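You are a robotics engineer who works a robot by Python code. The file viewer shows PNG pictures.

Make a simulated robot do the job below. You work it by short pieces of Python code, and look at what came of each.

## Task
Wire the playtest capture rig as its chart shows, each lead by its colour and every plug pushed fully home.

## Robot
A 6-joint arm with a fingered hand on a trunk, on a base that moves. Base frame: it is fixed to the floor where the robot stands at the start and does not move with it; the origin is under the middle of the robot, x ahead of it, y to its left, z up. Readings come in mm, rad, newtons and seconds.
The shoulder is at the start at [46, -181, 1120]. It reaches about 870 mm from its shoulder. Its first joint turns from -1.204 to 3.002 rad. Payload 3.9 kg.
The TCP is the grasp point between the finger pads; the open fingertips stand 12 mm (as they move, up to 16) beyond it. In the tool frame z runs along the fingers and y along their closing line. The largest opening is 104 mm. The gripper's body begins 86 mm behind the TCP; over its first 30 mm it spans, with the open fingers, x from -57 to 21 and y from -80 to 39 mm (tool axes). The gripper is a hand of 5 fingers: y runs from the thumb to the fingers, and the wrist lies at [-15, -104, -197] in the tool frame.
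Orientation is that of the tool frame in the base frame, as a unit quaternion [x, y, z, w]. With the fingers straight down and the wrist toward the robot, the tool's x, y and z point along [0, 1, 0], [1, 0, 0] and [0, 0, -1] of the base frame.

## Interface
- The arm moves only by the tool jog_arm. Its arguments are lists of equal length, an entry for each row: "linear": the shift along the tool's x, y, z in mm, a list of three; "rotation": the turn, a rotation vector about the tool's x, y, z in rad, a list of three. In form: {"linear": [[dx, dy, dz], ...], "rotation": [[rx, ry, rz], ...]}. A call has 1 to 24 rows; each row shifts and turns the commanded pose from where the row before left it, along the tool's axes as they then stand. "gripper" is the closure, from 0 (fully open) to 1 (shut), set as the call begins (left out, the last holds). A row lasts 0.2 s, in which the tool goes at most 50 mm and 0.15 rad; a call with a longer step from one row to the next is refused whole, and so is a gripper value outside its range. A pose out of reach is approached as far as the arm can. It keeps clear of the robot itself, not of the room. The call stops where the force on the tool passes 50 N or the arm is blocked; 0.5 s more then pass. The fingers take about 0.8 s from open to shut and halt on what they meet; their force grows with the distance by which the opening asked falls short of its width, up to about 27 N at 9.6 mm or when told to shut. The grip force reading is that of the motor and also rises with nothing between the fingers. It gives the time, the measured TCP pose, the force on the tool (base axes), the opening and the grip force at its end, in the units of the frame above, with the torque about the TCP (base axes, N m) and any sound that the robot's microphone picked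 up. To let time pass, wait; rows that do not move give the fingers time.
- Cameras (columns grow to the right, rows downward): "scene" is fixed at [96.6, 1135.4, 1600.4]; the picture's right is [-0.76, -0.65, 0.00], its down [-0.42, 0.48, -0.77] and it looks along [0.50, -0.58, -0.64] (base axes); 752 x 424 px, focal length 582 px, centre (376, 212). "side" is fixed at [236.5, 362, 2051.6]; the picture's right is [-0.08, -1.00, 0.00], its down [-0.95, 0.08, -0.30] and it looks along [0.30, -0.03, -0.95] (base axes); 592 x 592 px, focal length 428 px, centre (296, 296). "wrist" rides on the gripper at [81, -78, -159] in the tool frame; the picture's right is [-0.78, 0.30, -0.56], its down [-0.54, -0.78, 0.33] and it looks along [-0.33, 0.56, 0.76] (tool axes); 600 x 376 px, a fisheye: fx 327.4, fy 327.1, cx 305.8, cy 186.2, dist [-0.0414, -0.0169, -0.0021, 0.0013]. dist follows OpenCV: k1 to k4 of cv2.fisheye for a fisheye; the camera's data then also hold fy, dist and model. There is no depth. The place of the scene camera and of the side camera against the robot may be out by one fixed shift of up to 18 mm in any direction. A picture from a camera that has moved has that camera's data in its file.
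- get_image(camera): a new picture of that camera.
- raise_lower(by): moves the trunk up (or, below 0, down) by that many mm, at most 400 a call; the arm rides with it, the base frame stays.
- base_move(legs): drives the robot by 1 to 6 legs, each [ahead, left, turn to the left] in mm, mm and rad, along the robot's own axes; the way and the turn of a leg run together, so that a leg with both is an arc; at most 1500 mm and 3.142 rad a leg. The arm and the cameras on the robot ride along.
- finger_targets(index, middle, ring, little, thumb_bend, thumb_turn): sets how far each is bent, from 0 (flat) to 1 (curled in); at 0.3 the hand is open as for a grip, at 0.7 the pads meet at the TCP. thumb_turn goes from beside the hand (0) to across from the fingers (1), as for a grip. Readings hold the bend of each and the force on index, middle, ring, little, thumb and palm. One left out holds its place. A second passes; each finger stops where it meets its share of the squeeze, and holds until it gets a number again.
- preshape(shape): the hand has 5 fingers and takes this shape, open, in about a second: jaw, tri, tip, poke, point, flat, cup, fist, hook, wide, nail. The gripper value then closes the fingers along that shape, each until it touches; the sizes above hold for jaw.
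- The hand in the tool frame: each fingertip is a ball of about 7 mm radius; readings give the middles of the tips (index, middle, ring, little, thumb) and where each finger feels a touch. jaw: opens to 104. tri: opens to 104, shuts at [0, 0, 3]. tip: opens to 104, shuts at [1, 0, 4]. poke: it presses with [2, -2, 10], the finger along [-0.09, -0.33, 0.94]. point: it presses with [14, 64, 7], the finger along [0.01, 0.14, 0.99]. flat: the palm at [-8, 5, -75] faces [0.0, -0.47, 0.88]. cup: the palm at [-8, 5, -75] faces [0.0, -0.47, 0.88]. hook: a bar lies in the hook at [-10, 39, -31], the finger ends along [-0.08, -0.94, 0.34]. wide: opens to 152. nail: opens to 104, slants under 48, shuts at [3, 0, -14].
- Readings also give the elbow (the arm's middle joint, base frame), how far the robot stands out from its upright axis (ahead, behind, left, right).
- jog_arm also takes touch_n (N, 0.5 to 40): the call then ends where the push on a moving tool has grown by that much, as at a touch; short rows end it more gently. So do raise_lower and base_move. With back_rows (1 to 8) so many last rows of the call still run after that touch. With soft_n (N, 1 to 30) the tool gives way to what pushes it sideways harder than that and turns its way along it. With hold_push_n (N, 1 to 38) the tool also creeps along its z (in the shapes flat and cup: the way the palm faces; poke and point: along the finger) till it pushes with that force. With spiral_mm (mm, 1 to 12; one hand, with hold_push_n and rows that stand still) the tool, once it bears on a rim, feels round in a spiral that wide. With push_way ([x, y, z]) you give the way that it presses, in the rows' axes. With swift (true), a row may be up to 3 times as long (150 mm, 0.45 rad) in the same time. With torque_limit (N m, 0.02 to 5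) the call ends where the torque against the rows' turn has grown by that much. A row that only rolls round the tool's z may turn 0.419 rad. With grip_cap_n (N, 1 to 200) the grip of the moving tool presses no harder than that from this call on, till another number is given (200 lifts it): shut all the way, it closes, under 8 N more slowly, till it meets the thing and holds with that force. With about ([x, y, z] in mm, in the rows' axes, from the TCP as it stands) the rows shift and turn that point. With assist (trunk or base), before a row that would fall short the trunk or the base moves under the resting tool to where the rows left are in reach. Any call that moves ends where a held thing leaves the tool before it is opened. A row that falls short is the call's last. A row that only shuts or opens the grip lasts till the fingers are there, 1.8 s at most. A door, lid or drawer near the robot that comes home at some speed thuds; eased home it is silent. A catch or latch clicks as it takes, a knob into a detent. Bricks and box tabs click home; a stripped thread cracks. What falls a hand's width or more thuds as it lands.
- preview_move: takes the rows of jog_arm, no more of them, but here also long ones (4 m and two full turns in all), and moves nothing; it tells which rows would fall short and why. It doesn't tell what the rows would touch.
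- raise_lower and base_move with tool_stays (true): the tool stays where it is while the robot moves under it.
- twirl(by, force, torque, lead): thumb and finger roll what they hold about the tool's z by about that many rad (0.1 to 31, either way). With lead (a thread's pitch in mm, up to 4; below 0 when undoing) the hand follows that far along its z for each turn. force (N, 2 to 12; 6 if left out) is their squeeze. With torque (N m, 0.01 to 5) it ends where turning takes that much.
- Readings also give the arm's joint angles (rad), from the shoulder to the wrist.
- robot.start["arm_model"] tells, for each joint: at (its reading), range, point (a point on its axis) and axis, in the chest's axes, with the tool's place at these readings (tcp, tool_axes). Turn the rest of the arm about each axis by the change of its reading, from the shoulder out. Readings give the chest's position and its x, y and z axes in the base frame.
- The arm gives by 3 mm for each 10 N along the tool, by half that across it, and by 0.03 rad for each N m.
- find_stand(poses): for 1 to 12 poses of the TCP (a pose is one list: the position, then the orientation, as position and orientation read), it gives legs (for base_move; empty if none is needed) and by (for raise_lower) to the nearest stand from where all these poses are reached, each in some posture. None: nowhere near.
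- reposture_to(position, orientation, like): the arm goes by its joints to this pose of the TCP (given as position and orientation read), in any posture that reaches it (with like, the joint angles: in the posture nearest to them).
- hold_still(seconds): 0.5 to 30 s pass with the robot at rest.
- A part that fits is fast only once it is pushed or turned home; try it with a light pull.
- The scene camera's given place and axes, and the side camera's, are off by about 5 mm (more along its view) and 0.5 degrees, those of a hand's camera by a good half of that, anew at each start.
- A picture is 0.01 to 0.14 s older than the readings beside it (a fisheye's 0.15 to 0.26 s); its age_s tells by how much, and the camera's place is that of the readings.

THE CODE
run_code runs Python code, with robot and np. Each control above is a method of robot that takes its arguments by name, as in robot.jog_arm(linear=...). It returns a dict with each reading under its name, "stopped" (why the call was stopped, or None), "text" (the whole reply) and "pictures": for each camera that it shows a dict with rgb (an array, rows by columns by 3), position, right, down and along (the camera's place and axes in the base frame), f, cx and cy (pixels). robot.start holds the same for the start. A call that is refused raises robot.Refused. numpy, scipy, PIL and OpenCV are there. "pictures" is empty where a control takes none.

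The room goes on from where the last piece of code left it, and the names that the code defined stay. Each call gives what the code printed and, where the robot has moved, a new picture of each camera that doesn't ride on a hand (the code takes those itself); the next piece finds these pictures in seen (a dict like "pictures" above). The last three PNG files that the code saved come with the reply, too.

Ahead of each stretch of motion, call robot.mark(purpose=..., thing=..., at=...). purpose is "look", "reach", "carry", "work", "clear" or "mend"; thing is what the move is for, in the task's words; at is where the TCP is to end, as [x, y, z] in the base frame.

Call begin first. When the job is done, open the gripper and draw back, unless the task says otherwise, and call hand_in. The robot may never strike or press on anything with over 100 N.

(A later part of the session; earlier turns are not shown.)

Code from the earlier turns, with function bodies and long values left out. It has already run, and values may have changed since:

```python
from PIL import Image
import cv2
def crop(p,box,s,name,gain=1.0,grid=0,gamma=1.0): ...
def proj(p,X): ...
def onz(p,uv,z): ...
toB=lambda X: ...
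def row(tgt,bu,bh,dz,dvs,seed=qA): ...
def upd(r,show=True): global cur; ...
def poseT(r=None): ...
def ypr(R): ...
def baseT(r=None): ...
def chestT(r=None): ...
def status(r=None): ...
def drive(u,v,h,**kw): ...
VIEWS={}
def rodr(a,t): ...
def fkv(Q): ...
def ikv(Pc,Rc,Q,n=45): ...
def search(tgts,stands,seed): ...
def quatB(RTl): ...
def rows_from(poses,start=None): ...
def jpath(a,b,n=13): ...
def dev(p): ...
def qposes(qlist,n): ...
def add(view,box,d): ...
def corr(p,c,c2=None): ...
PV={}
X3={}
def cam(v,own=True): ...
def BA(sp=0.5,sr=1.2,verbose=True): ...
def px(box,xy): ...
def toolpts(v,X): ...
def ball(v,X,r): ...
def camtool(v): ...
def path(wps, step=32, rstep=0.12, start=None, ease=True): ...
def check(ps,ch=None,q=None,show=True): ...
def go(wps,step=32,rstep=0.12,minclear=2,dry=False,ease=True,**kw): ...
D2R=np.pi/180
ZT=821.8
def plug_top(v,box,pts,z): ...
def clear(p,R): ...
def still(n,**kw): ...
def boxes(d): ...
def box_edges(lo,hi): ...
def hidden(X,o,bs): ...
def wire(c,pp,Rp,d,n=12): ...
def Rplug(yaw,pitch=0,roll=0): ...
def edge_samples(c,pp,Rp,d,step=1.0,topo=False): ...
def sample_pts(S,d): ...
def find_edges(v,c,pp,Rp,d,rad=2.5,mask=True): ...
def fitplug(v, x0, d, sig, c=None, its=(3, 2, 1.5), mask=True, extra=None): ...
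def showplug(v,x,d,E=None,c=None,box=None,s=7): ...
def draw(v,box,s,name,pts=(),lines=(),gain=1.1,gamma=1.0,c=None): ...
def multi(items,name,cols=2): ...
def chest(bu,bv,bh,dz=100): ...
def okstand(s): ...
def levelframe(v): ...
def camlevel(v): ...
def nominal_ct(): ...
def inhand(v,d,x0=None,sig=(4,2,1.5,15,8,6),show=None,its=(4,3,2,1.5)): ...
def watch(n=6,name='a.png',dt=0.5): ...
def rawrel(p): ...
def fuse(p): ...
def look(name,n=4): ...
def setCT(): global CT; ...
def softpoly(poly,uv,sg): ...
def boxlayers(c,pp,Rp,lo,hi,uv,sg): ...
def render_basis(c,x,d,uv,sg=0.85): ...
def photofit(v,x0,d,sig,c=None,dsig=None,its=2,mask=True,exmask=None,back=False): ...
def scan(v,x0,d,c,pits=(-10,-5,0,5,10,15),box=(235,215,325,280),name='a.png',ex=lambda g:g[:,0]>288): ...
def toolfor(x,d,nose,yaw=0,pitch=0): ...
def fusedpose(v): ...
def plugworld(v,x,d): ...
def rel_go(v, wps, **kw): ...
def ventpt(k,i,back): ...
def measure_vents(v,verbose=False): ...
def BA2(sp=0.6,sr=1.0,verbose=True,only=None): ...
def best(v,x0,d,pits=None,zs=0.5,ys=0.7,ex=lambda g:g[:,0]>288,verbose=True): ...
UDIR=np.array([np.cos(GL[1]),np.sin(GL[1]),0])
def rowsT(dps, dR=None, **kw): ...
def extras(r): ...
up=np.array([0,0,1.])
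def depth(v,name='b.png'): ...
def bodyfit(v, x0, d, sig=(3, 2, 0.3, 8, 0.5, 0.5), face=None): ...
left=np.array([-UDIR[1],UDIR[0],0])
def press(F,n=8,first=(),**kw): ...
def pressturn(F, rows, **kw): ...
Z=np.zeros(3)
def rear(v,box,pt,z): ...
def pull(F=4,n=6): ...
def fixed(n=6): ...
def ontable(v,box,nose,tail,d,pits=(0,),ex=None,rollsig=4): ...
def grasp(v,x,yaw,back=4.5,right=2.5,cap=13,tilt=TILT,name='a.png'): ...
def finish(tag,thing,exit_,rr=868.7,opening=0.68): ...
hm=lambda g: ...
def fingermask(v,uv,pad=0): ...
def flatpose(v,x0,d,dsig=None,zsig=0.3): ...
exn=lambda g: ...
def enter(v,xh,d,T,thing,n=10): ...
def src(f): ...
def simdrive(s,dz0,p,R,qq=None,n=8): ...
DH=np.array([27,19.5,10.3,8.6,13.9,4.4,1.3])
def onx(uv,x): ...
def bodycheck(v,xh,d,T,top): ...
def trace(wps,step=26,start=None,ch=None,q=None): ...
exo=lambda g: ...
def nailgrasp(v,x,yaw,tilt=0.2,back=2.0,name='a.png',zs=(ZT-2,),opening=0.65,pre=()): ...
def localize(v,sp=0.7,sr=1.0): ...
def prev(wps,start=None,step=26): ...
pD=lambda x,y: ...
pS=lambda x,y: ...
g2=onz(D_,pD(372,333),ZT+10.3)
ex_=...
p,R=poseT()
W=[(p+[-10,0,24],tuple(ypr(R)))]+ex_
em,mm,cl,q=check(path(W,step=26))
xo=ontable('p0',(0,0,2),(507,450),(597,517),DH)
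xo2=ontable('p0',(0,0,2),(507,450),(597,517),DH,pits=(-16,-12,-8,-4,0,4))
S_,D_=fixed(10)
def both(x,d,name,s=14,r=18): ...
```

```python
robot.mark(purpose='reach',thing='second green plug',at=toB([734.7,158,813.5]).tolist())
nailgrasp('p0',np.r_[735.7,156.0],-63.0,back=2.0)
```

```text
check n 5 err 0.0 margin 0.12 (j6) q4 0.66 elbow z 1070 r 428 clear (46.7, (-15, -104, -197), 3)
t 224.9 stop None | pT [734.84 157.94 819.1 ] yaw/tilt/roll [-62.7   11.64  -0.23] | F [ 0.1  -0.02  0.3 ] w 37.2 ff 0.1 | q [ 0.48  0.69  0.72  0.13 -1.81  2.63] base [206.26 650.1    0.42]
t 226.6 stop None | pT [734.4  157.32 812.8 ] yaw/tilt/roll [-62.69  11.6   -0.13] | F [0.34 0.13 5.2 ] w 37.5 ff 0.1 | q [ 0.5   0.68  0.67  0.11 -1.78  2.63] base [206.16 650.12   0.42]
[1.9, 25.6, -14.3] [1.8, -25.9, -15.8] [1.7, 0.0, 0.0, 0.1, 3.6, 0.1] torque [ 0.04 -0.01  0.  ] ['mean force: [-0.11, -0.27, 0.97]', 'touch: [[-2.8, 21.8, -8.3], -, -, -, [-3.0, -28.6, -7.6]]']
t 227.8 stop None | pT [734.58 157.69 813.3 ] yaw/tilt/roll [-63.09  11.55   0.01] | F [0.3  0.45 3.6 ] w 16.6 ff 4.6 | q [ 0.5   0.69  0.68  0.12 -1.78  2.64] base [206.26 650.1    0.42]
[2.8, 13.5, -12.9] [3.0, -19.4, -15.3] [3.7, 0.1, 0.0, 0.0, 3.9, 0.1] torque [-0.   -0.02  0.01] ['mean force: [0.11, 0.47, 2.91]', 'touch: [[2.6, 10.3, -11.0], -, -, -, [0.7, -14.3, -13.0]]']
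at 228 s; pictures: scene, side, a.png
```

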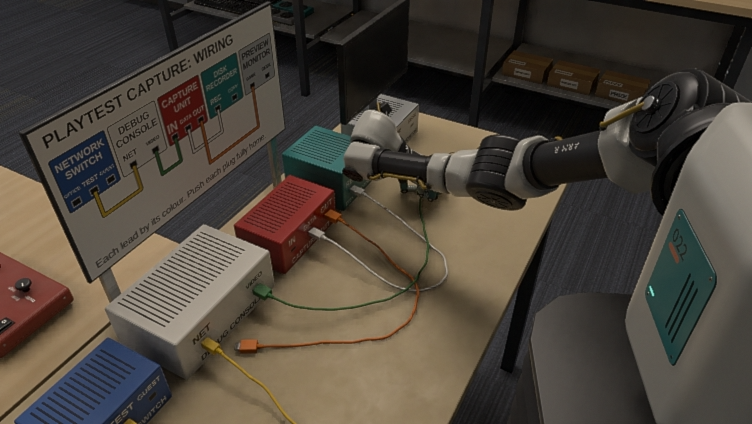

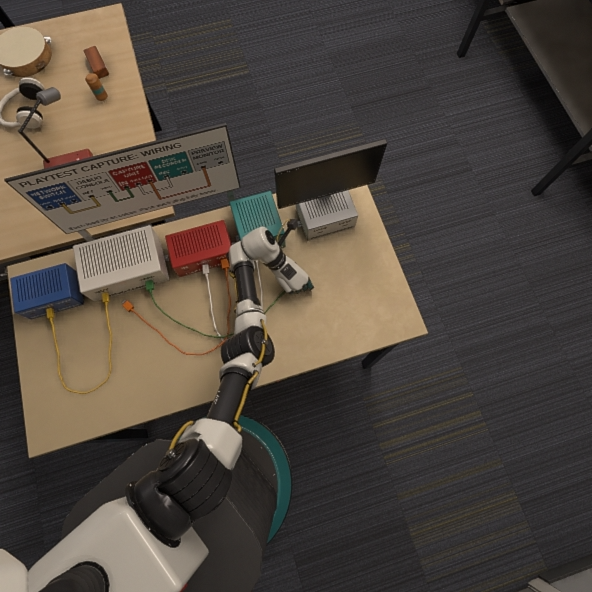

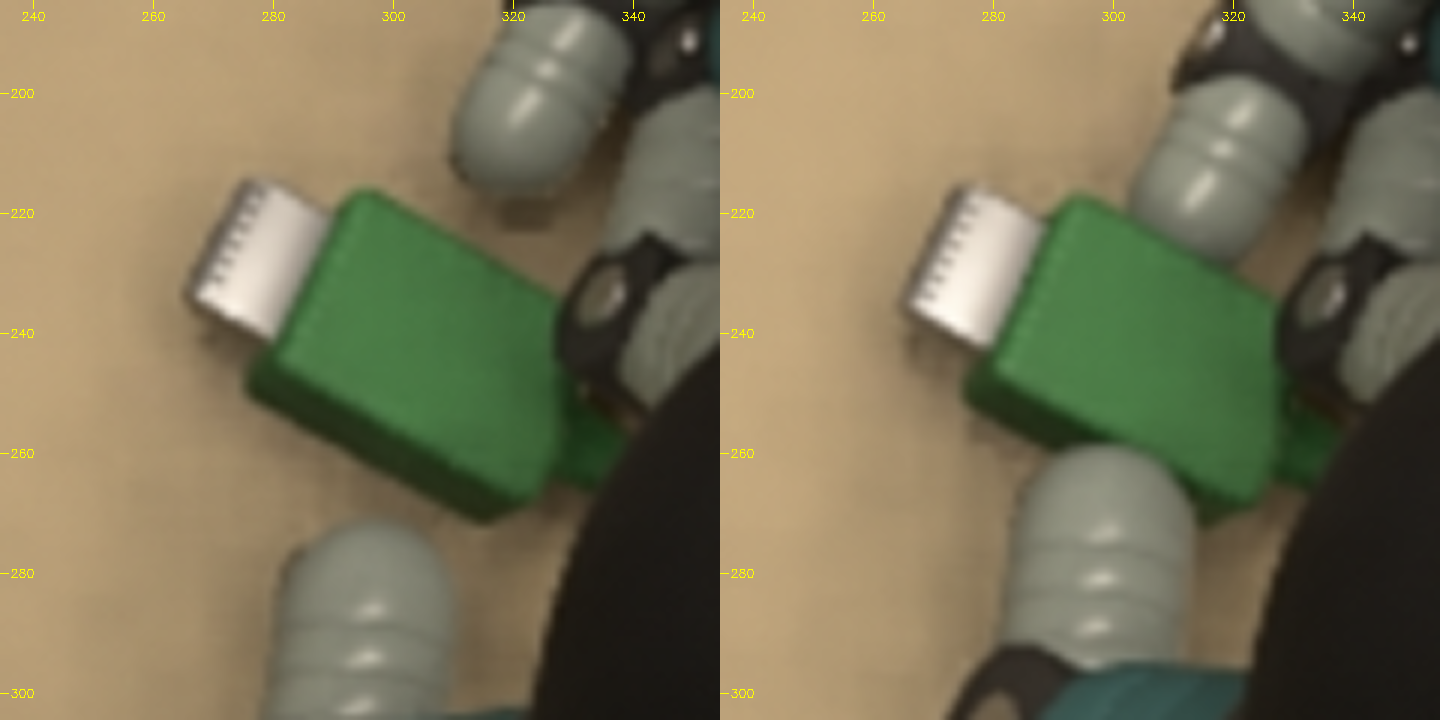

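```python
xl_=best('p0g',np.array([-3.2,3,13.8,-4,12,3]),DH,pits=(5,8,11,14),zs=0.3,ys=1.2,ex=exo)
W1=[((750,205,856),(-36*D2R,0.2,0)),((768,285,881),(-8*D2R,0.2,0)),((766,395,886),(2*D2R,0.2,0)),((762,463,872),(3*D2R,0.2,0)),((768,477,850),(3*D2R,0.2,0))]
p,R=poseT(); em,mm,cl,q=check(path(W1,step=26,start=(p+[0,0,18],R)))
assert prev(W1,(p+[0,0,18],R)) and em<1
robot.mark(purpose='carry',thing='green plug to the capture unit IN socket',at=toB([822,477,848.5]).tolist())
r=rowsT([4*up,7*up,7*up],gripper=1.0,grip_cap_n=12)
if r['width']>14 and not r['stopped']:
    go(W1,step=26)
    look('p1',6); localize('p1')
    m=proj(cam('p1'),X3['IN']); b3=(int(m[0])-40,int(m[1])-35,int(m[0])+40,int(m[1])+35); print(b3)
    xh=best('p1',np.array([-3.2,2.7,13.6,-3,12,3]),DH,pits=(2,5,8,11,14),zs=0.3,ys=1.2,ex=exo)
    multi([('p1',b3,9,{'pts':[X3['IN']]}),showplug('p1',xh,DH,c=camlevel('p1'))],'a.png')
    multi([('p1',(0,0,600,376),2,{})],'b.png',cols=1)
```

```text
5 [-2.51  2.45 13.63 -6.83  4.99  1.25] 0.1816 world [744.87 138.03 823.83] [-69.99  -9.08  -0.49]
8 [-2.41  2.52 13.66 -5.58  8.01  1.93] 0.1884 world [745.52 138.   824.98] [-68.65  -6.1    0.51]
11 [-2.33  2.76 13.65 -4.94 11.01  3.  ] 0.1777 world [746.05 138.06 826.09] [-67.95  -3.11   1.74]
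14 [-2.13  2.98 13.57 -4.51 14.    3.9 ] 0.1751 world [746.51 138.04 827.11] [-67.46  -0.13   2.75]
check n 18 err 0.0 margin 0.12 (j6) q4 0.83 elbow z 978 r 262 clear (51.5, (81, -78, -159), 5)
every row is in reach
t 229.0 stop None | pT [734.1  156.87 830.5 ] yaw/tilt/roll [-63.09  11.55   0.01] | F [-0.43 -0.11  0.5 ] w 16.4 ff 5.5 | q [ 0.44  0.71  0.8   0.17 -1.87  2.65] base [206.16 650.12   0.42]
[2.4, 15.3, -14.9] [3.7, -16.6, -15.2] [4.4, 0.1, 0.0, 0.1, 4.4, 0.0] torque [-0.   -0.02  0.02] ['touch: [[1.8, 10.5, -12.2], -, -, -, [1.7, -11.2, -13.8]]']
check n 18 err 0.0 margin 0.12 (j6) q4 0.82 elbow z 978 r 262 clear (51.7, (81, -78, -159), 5)
t 233.8 stop None | pT [766.34 478.23 851.7 ] yaw/tilt/roll [ 3.34 11.38  0.17] | F [-0.27 -0.76 -0.4 ] w 16.4 ff 5.8 | q [ 0.27  0.1   1.5  -0.58 -1.78  1.85] base [206.16 650.12   0.42]
['touch: [[2.0, 10.3, -12.1], -, -, -, [2.4, -11.1, -14.7]]']
p1 22 vents rms 0.12 [ 0.62  1.57 -0.43 -0.41  0.39 -0.05] tcp [765.91 479.49 851.73] cam [ 808.55  558.56 1025.59]
p1 21 vents rms 0.13 [ 0.89  1.7  -0.46 -0.3  -0.11 -0.17] tcp [765.7  479.53 851.77] cam [ 808.25  558.58 1025.66]
(133, 133, 213, 203)
2 [-3.33  0.88 13.74 -5.54  2.02  3.12] 0.1695 world [787.4  479.5  861.23] [ -2.26 -12.25   1.97]
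5 [-2.83  2.03 13.98 -7.41  5.02  6.21] 0.1497 world [788.06 479.98 862.5 ] [-4.08 -9.21  4.61]
8 [-2.95  1.73 13.89 -5.2   8.03  5.36] 0.1254 world [788.13 480.54 863.56] [-1.79 -6.25  4.32]
11 [-2.86  1.9  13.64 -4.72 11.01  5.96] 0.1101 world [788.25 480.91 864.45] [-1.27 -3.27  5.04]
14 [-2.59  2.11 13.6  -4.29 13.99  6.17] 0.1086 world [788.53 481.32 865.49] [-0.8  -0.29  5.36]
at 234 s; pictures: scene, side, a.png, b.png
```

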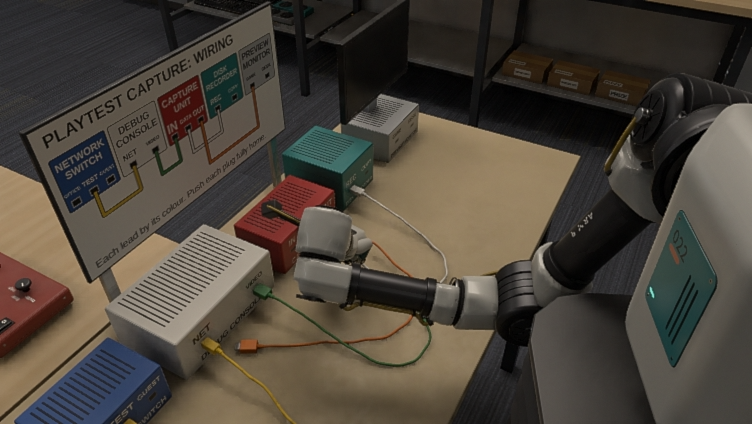

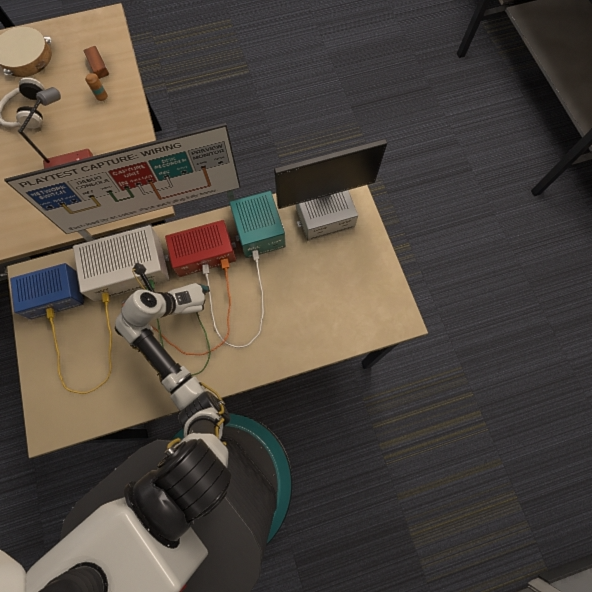

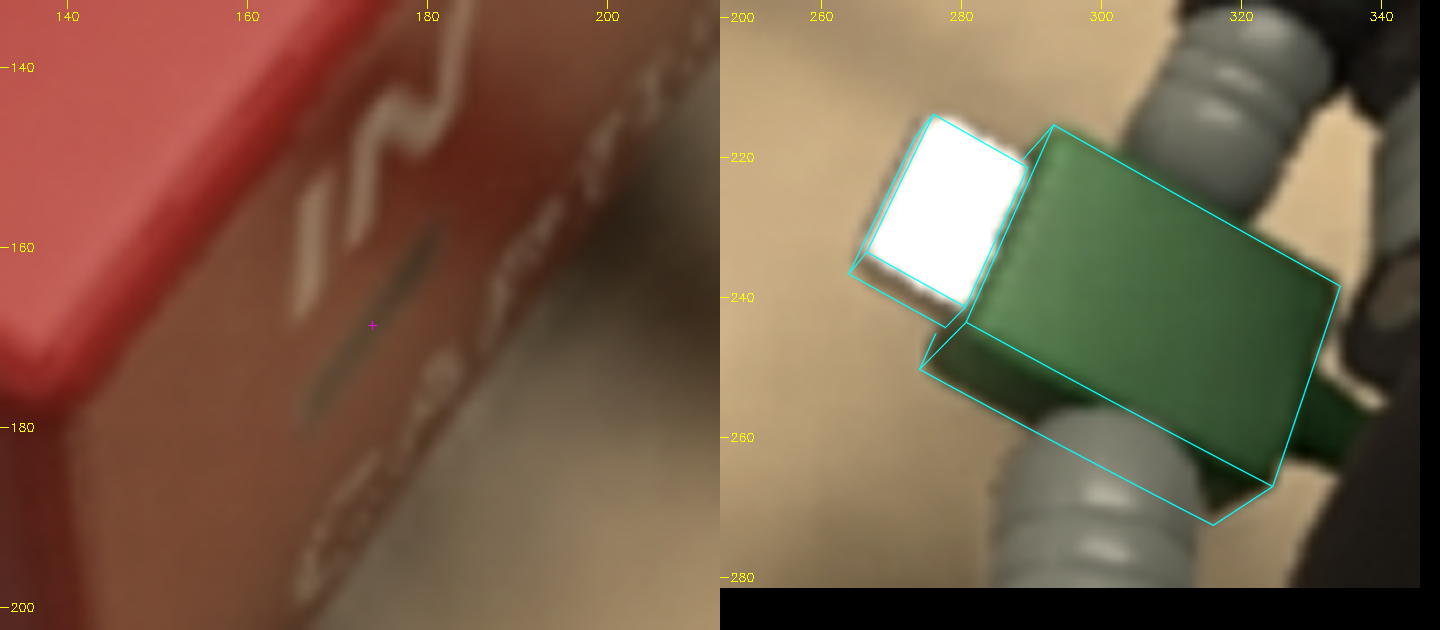

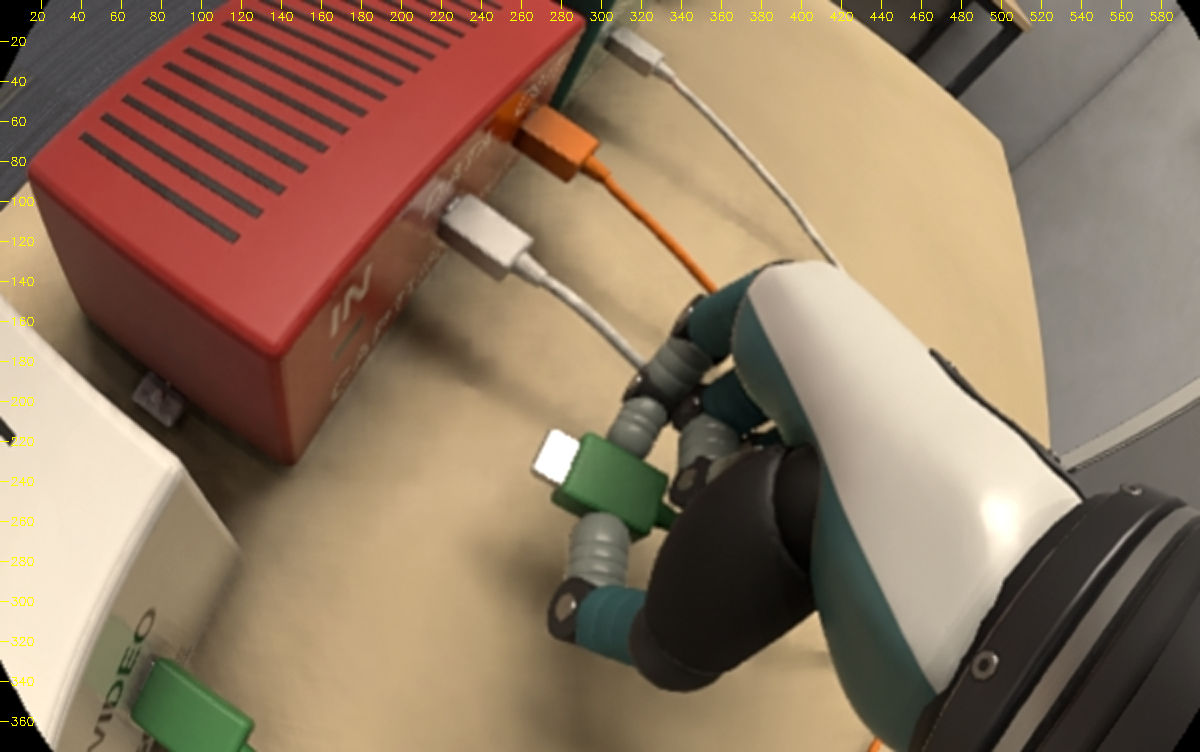

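```python
add('p1',(133,133,9),{'IN':(373,324)})
BA2(verbose=False); print({k:X3[k] for k in ('OUT','DATA','VIDEO','IN','GAME')},PV['p1'],fusedpose('p1')[0])
xh=np.array([-2.5,2.2,13.55,-4.1,15.2,2.5])
T=X3['IN'].copy(); T[2]=861.8
print(toolfor(xh,DH,T-9*UDIR,yaw=-1))
rel_go('p1',[toolfor(xh,DH,T-9*UDIR,yaw=-1)],step=18)
look('p2',6); localize('p2')
xh2=best('p2',xh,DH,pits=(8,11,14,17),zs=0.3,ys=1.2,ex=exo); print(plugworld('p2',xh,DH)[0]-T)
multi([('p2',(215,125,385,305),5,{'pts':[T]}),showplug('p2',xh2,DH,c=camlevel('p2'))],'a.png'); print(T)
```

```text
{'OUT': array([850.43, 363.16, 861.93]), 'DATA': array([850.59, 421.63, 862.01]), 'VIDEO': array([851.56, 591.5 , 862.1 ]), 'IN': array([851.02, 479.28, 862.07]), 'GAME': array([848.62,  60.65, 862.06])} [ 0.79  1.6  -0.38 -0.41 -0.06 -0.17] [765.8  479.46 851.71]
(array([818.88, 477.11, 848.13]), array([ 0.05,  0.18, -0.02]))
check n 4 err 0.0 margin 0.24 (j6) q4 1.22 elbow z 982 r 269 clear (17.3, (8, 48, -32), 2)
t 234.9 stop None | pT [820.33 475.6  847.3 ] yaw/tilt/roll [ 2.95 10.46 -1.41] | F [ 0.02  1.02 -0.6 ] w 16.4 ff 5.4 | q [ 0.44  0.13  1.23 -0.58 -1.7   1.88] base [206.26 650.1    0.42]
['touch: [[2.6, 10.6, -11.9], -, -, -, [1.4, -10.8, -14.6]]']
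p2 17 vents rms 0.16 [2.04 1.33 0.96 0.73 1.1  0.44] tcp [818.74 475.59 846.95] cam [ 864.76  559.77 1017.13]
p2 30 vents rms 0.18 [ 2.28  1.31  0.91 -0.16  1.04  0.13] tcp [818.47 475.68 847.05] cam [ 864.57  559.71 1017.28]
8 [-2.99  1.54 13.89 -4.08  8.02  6.13] 0.1479 world [841.09 477.13 858.4 ] [-1.28 -7.26  3.58]
11 [-2.77  2.09 13.91 -4.48 11.02  7.34] 0.1251 world [841.4  477.59 859.5 ] [-1.54 -4.24  4.7 ]
14 [-2.47  2.42 13.85 -4.39 14.    7.99] 0.1125 world [841.71 478.01 860.5 ] [-1.32 -1.27  5.38]
17 [-2.12  2.6  13.71 -3.93 16.98  8.43] 0.121 world [842.   478.43 861.41] [-0.74  1.69  5.94]
[-9.39 -1.37 -1.12]
[851.02 479.28 861.8 ]
at 235 s; pictures: scene, side, a.png
```

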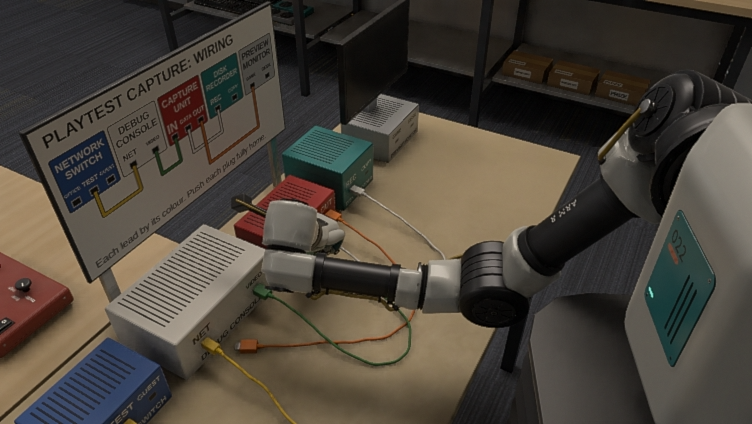

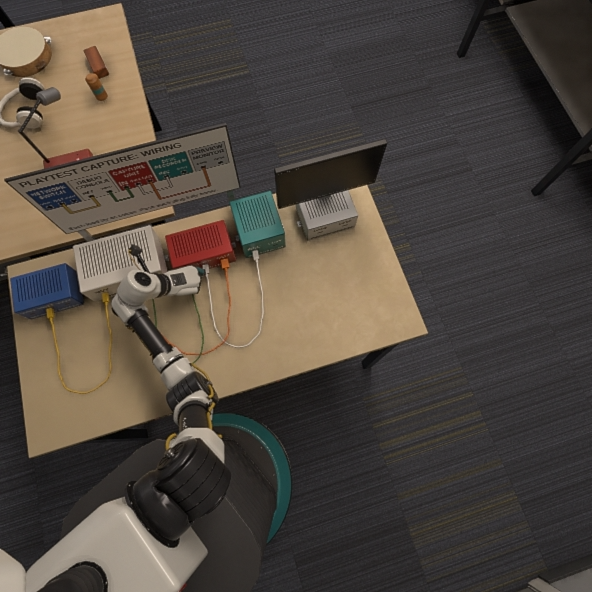

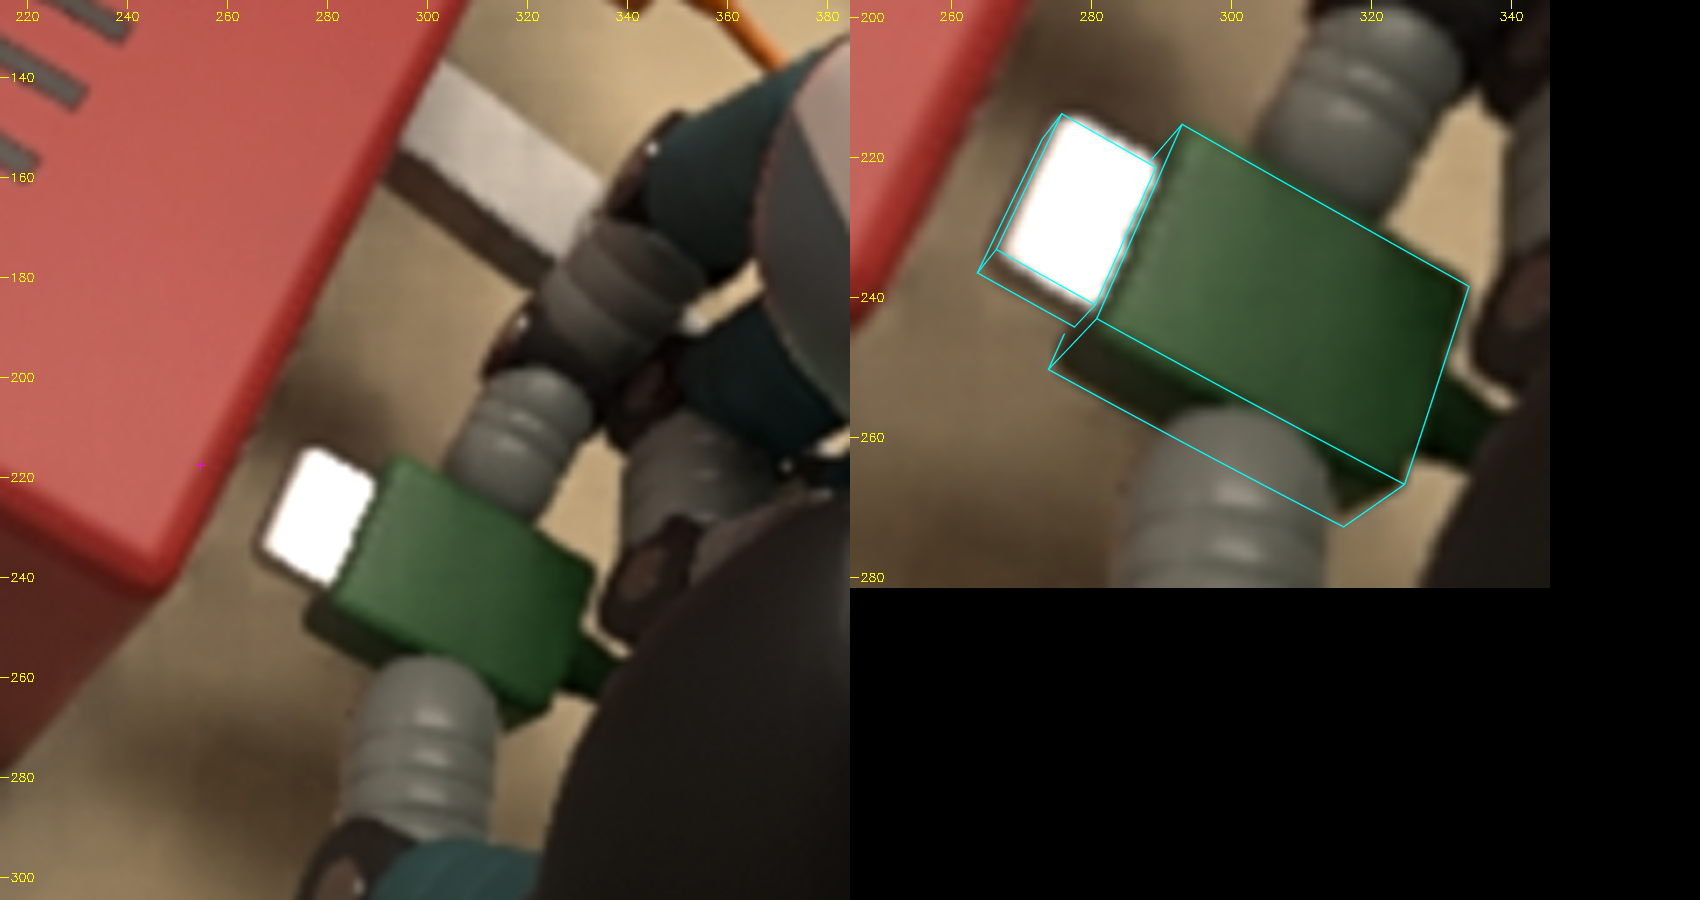

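```python
xh=np.array([-2.4,2.3,13.6,-4.2,15.4,3.0]); T[2]=861.7
enter('p2',xh,DH,T,'green plug into IN')
xb=bodycheck('p2e',xh,DH,T,901)
```

```text
check n 2 err 0.0 margin 0.32 (j6) q4 1.18 elbow z 1005 r 303 clear (10.1, (8, 48, -32), 2)
t 235.7 stop None | pT [827.57 475.95 849.3 ] yaw/tilt/roll [ 3.02 10.03 -2.06] | F [-0.54  0.32  0.4 ] w 16.5 ff 5.4 | q [ 0.47  0.13  1.18 -0.59 -1.69  1.88] base [206.26 650.1    0.42]
['touch: [[2.3, 9.8, -12.1], -, -, -, [1.1, -11.9, -14.1]]']
t 237.3 stop stopped in row 5: the force on the tool changed by as much as was asked; the commanded pose now lies on the row's line, as far along as the tool got | pT [829.67 475.7  847.4 ] yaw/tilt/roll [ 3.02 10.03 -2.06] | F [-0.46  0.71  0.  ] w 16.3 ff 11.2 | q [ 0.48  0.13  1.16 -0.59 -1.68  1.89] base [206.26 650.1    0.42]
[3.0, 15.0, -13.4] [1.9, -17.4, -14.9] [9.8, 0.0, 0.0, 0.1, 10.5, 0.0] torque [-0.02 -0.07  0.02] ['touch: [[1.0, 10.2, -10.4], -, -, -, [0.1, -10.6, -12.0]]', "stopped in row 5: the force on the tool changed by as much as was asked; the commanded pose now lies on the row's line, as far along as the tool got"]
p2e 31 vents rms 0.20 [ 0.03  0.42 -0.54  0.   -0.23  1.11] tcp [829.86 476.52 847.29] cam [ 876.53  562.59 1016.34]
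p2e 31 vents rms 0.20 [ 0.02  0.39 -0.55 -0.13 -0.11  0.9 ] tcp [829.85 476.52 847.31] cam [ 876.55  562.58 1016.36]
nose if unmoved [ 2.14 -0.29 -0.77] [-1.04 -0.08 -0.25]
p2e body [831.55 478.72 860.96  -2.22  -0.08  -0.31] front [845.04 478.2  860.94]
unmoved [831.06 479.39 860.96] [-1.04 -0.08 -0.25] | fitted nose [ 2.62 -1.42 -0.77]
at 237 s; pictures: scene, side, b.png
```

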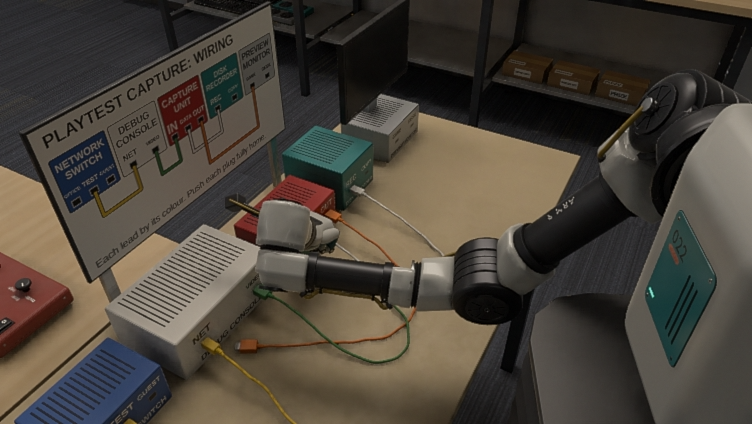

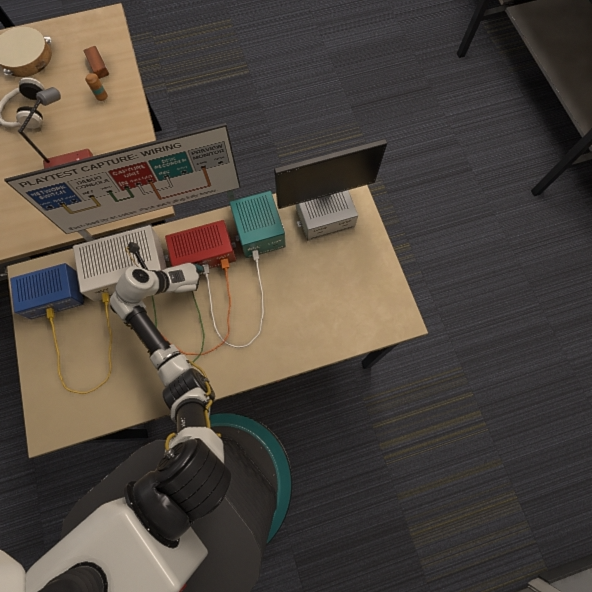

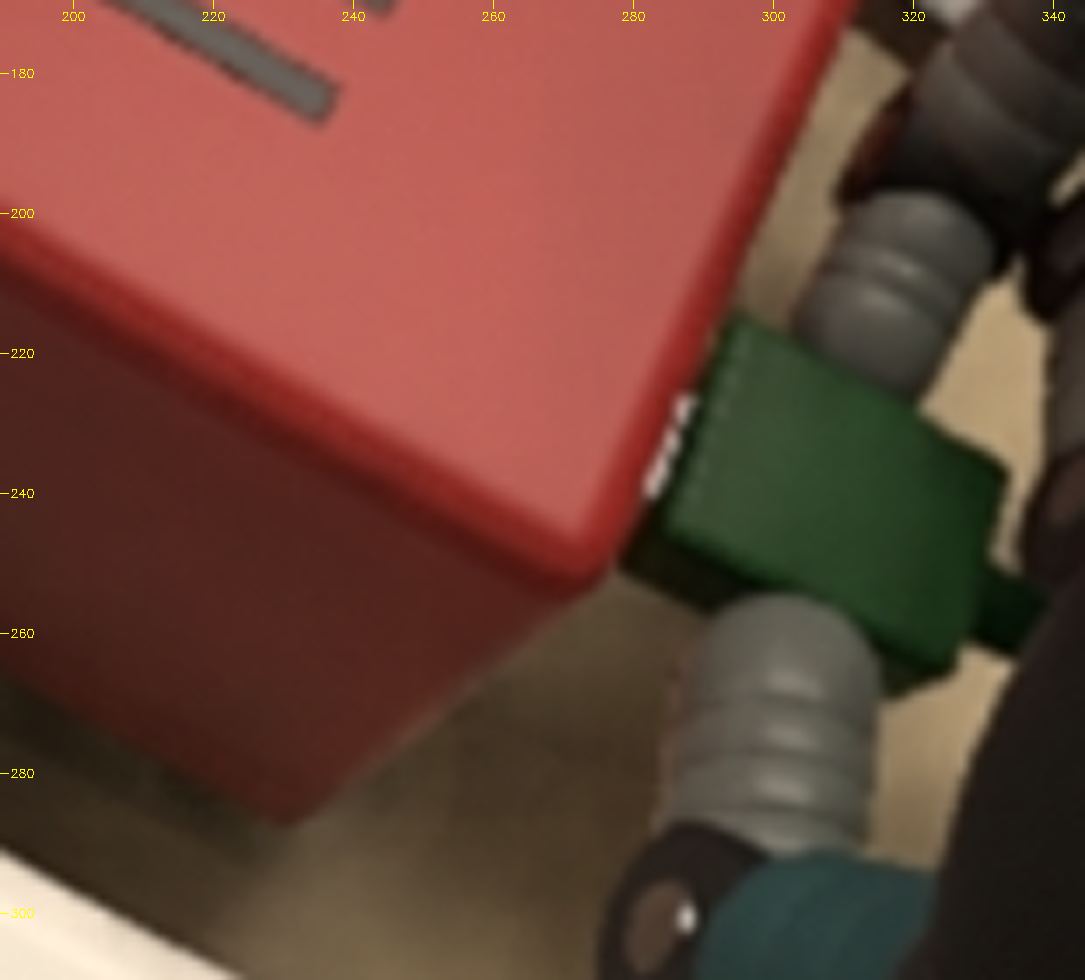

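```python
r=pressturn(17,[(0.5*up+0.3*left,Z)]+[(0.35*left+0.05*up,-0.9*D2R*up)]*6+[(Z,Z)]*6,gripper=1.0,grip_cap_n=20)
depth('p3')
S_,D_=fixed(8); crop(D_,(90,250,290,420),6,'a.png',gain=1.2,grid=20); crop(S_,(225,325,285,365),14,'c.png',gain=1.4,grid=10)
```

```text
t 240.2 stop None | pT [843.25 478.35 847.6 ] yaw/tilt/roll [-2.55 10.06 -2.25] | F [-14.41   1.52   0.4 ] w 15.7 ff 19.8 | q [ 0.58  0.13  1.   -0.59 -1.69  1.98] base [206.16 650.12   0.42]
[3.1, 15.2, -13.8] [1.1, -15.1, -16.4] [18.4, 0.0, 0.1, 0.0, 17.9, 0.0] torque [ 0.06 -0.19 -0.04] ['mean force: [-10.86, -2.62, -0.42]', 'touch: [[2.9, 11.3, -13.3], -, -, -, [-0.5, -10.2, -12.3]]', 'heard: snap']
p3 29 vents rms 0.17 [0.5  0.16 0.55 0.59 0.53 0.44] tcp [842.35 478.39 847.25] cam [ 897.51  559.87 1016.02]
p3 29 vents rms 0.18 [0.55 0.12 0.47 0.21 0.38 0.32] tcp [842.34 478.46 847.32] cam [ 897.51  559.87 1016.12]
at 240 s; pictures: scene, side, b.png, a.png, c.png
```

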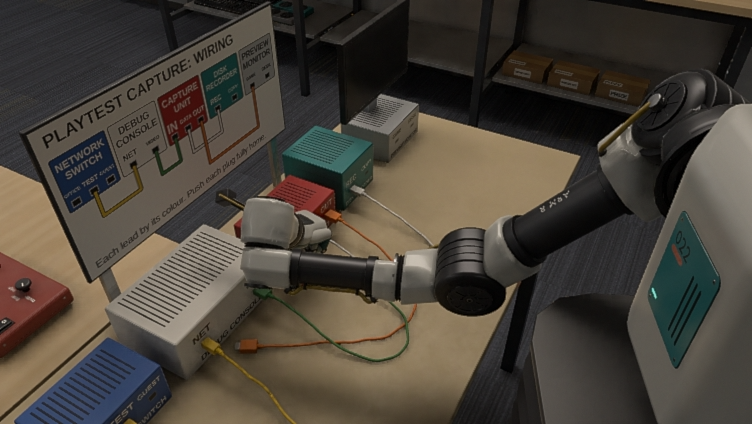

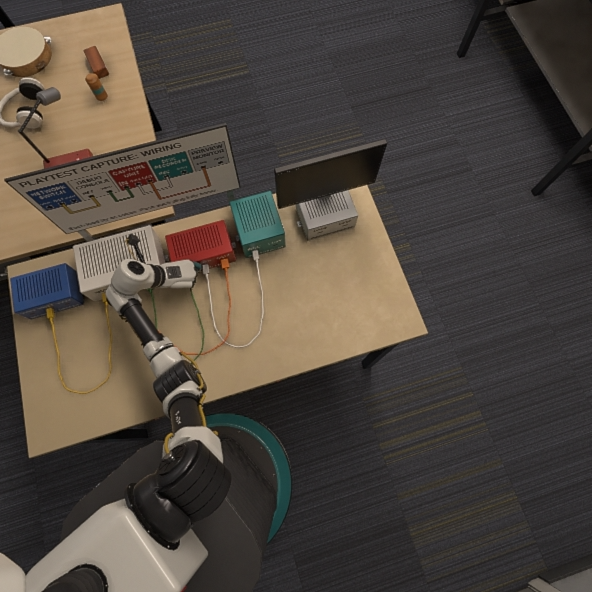

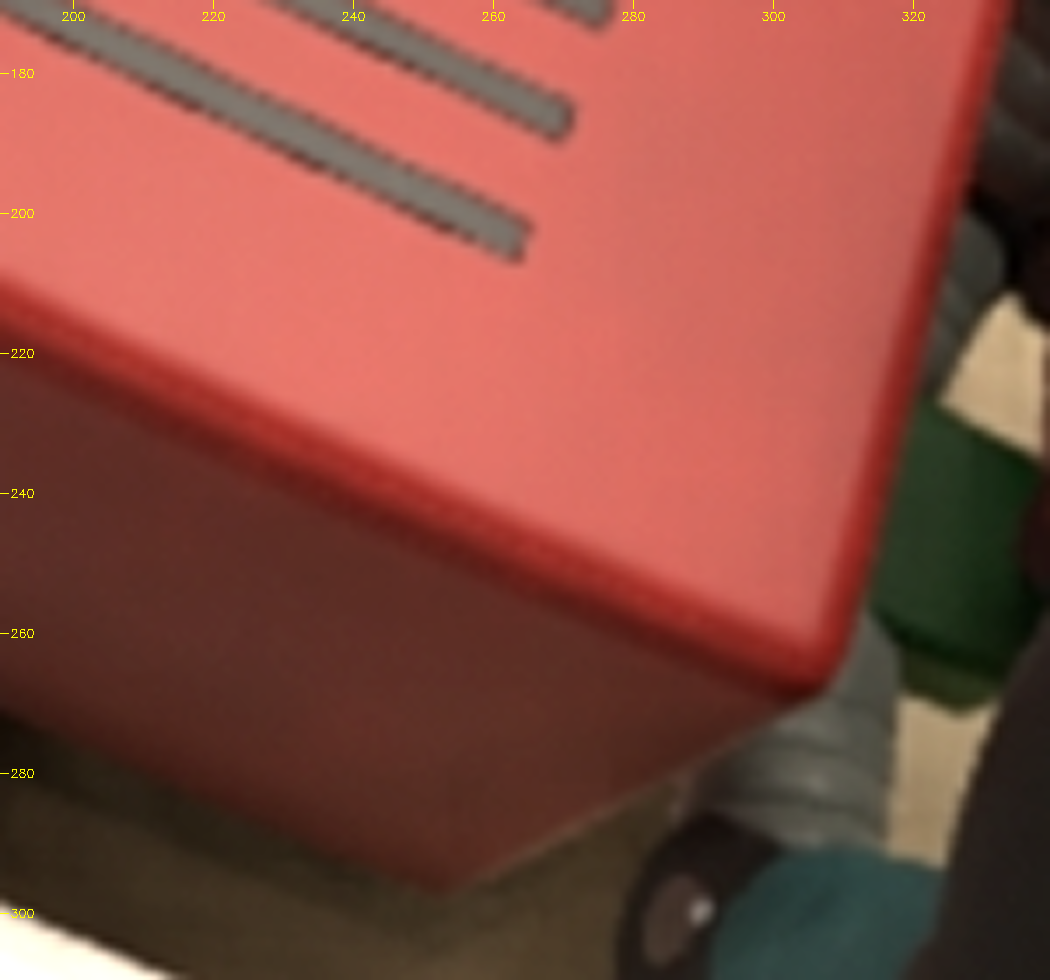

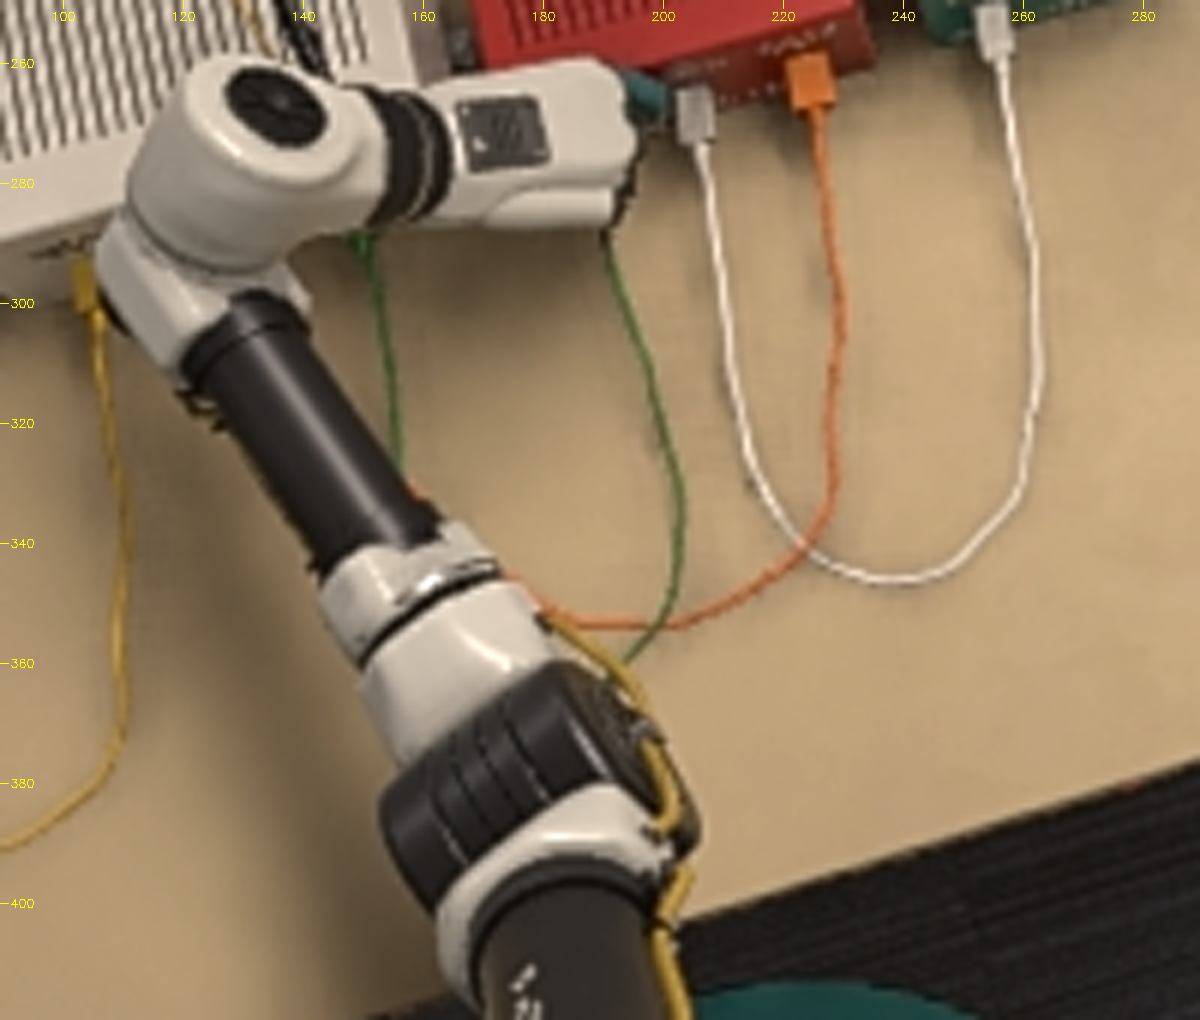

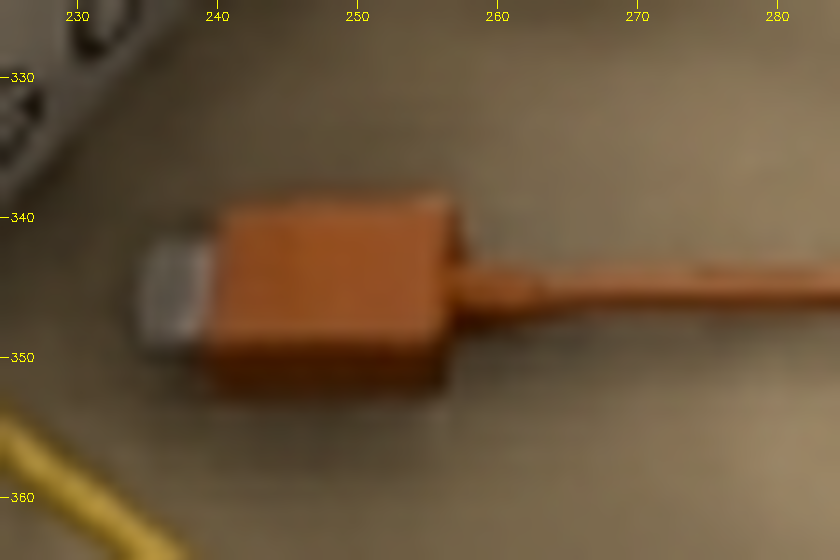

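```python
xo1=ontable('n1',(0,0,2),(282,714),(410,709),DH); print(xo1)
S2=S_; print(onz(S_,(225+333/14,325+268/14),ZT+10.3))
crop(S_,(190,255,440,424),5,'a.png',gain=1.3,grid=10)
crop(seen['scene'],(190,255,440,424),5,None)
multi([('n1',(40,280,330,376),5,{'gain':1.2})],'b.png',cols=1)
print([v for v in VIEWS if v[0] in 'ijk'])
for v in ('i5','j0','i4','k0'): print(v,fusedpose(v)[0])
```

```text
0 [807.42 675.32 827.09  29.83   0.01  -5.57] 0.0919
[807.42 675.32 827.09  29.83   0.01  -5.57]
[806.78 675.18 832.1 ]
['i0', 'i1', 'i1d', 'i1g', 'i2', 'i3', 'i4', 'i5', 'j0', 'k0', 'k1', 'k2', 'k2d', 'k2g', 'k3', 'k4', 'k5', 'k5e', 'k6', 'k7']
i5 [837.05 718.53 868.85]
j0 [773.07 689.49 936.54]
i4 [826.45 718.45 868.96]
k0 [613.56 260.79 862.82]
at 240 s; pictures: a.png, b.png
```

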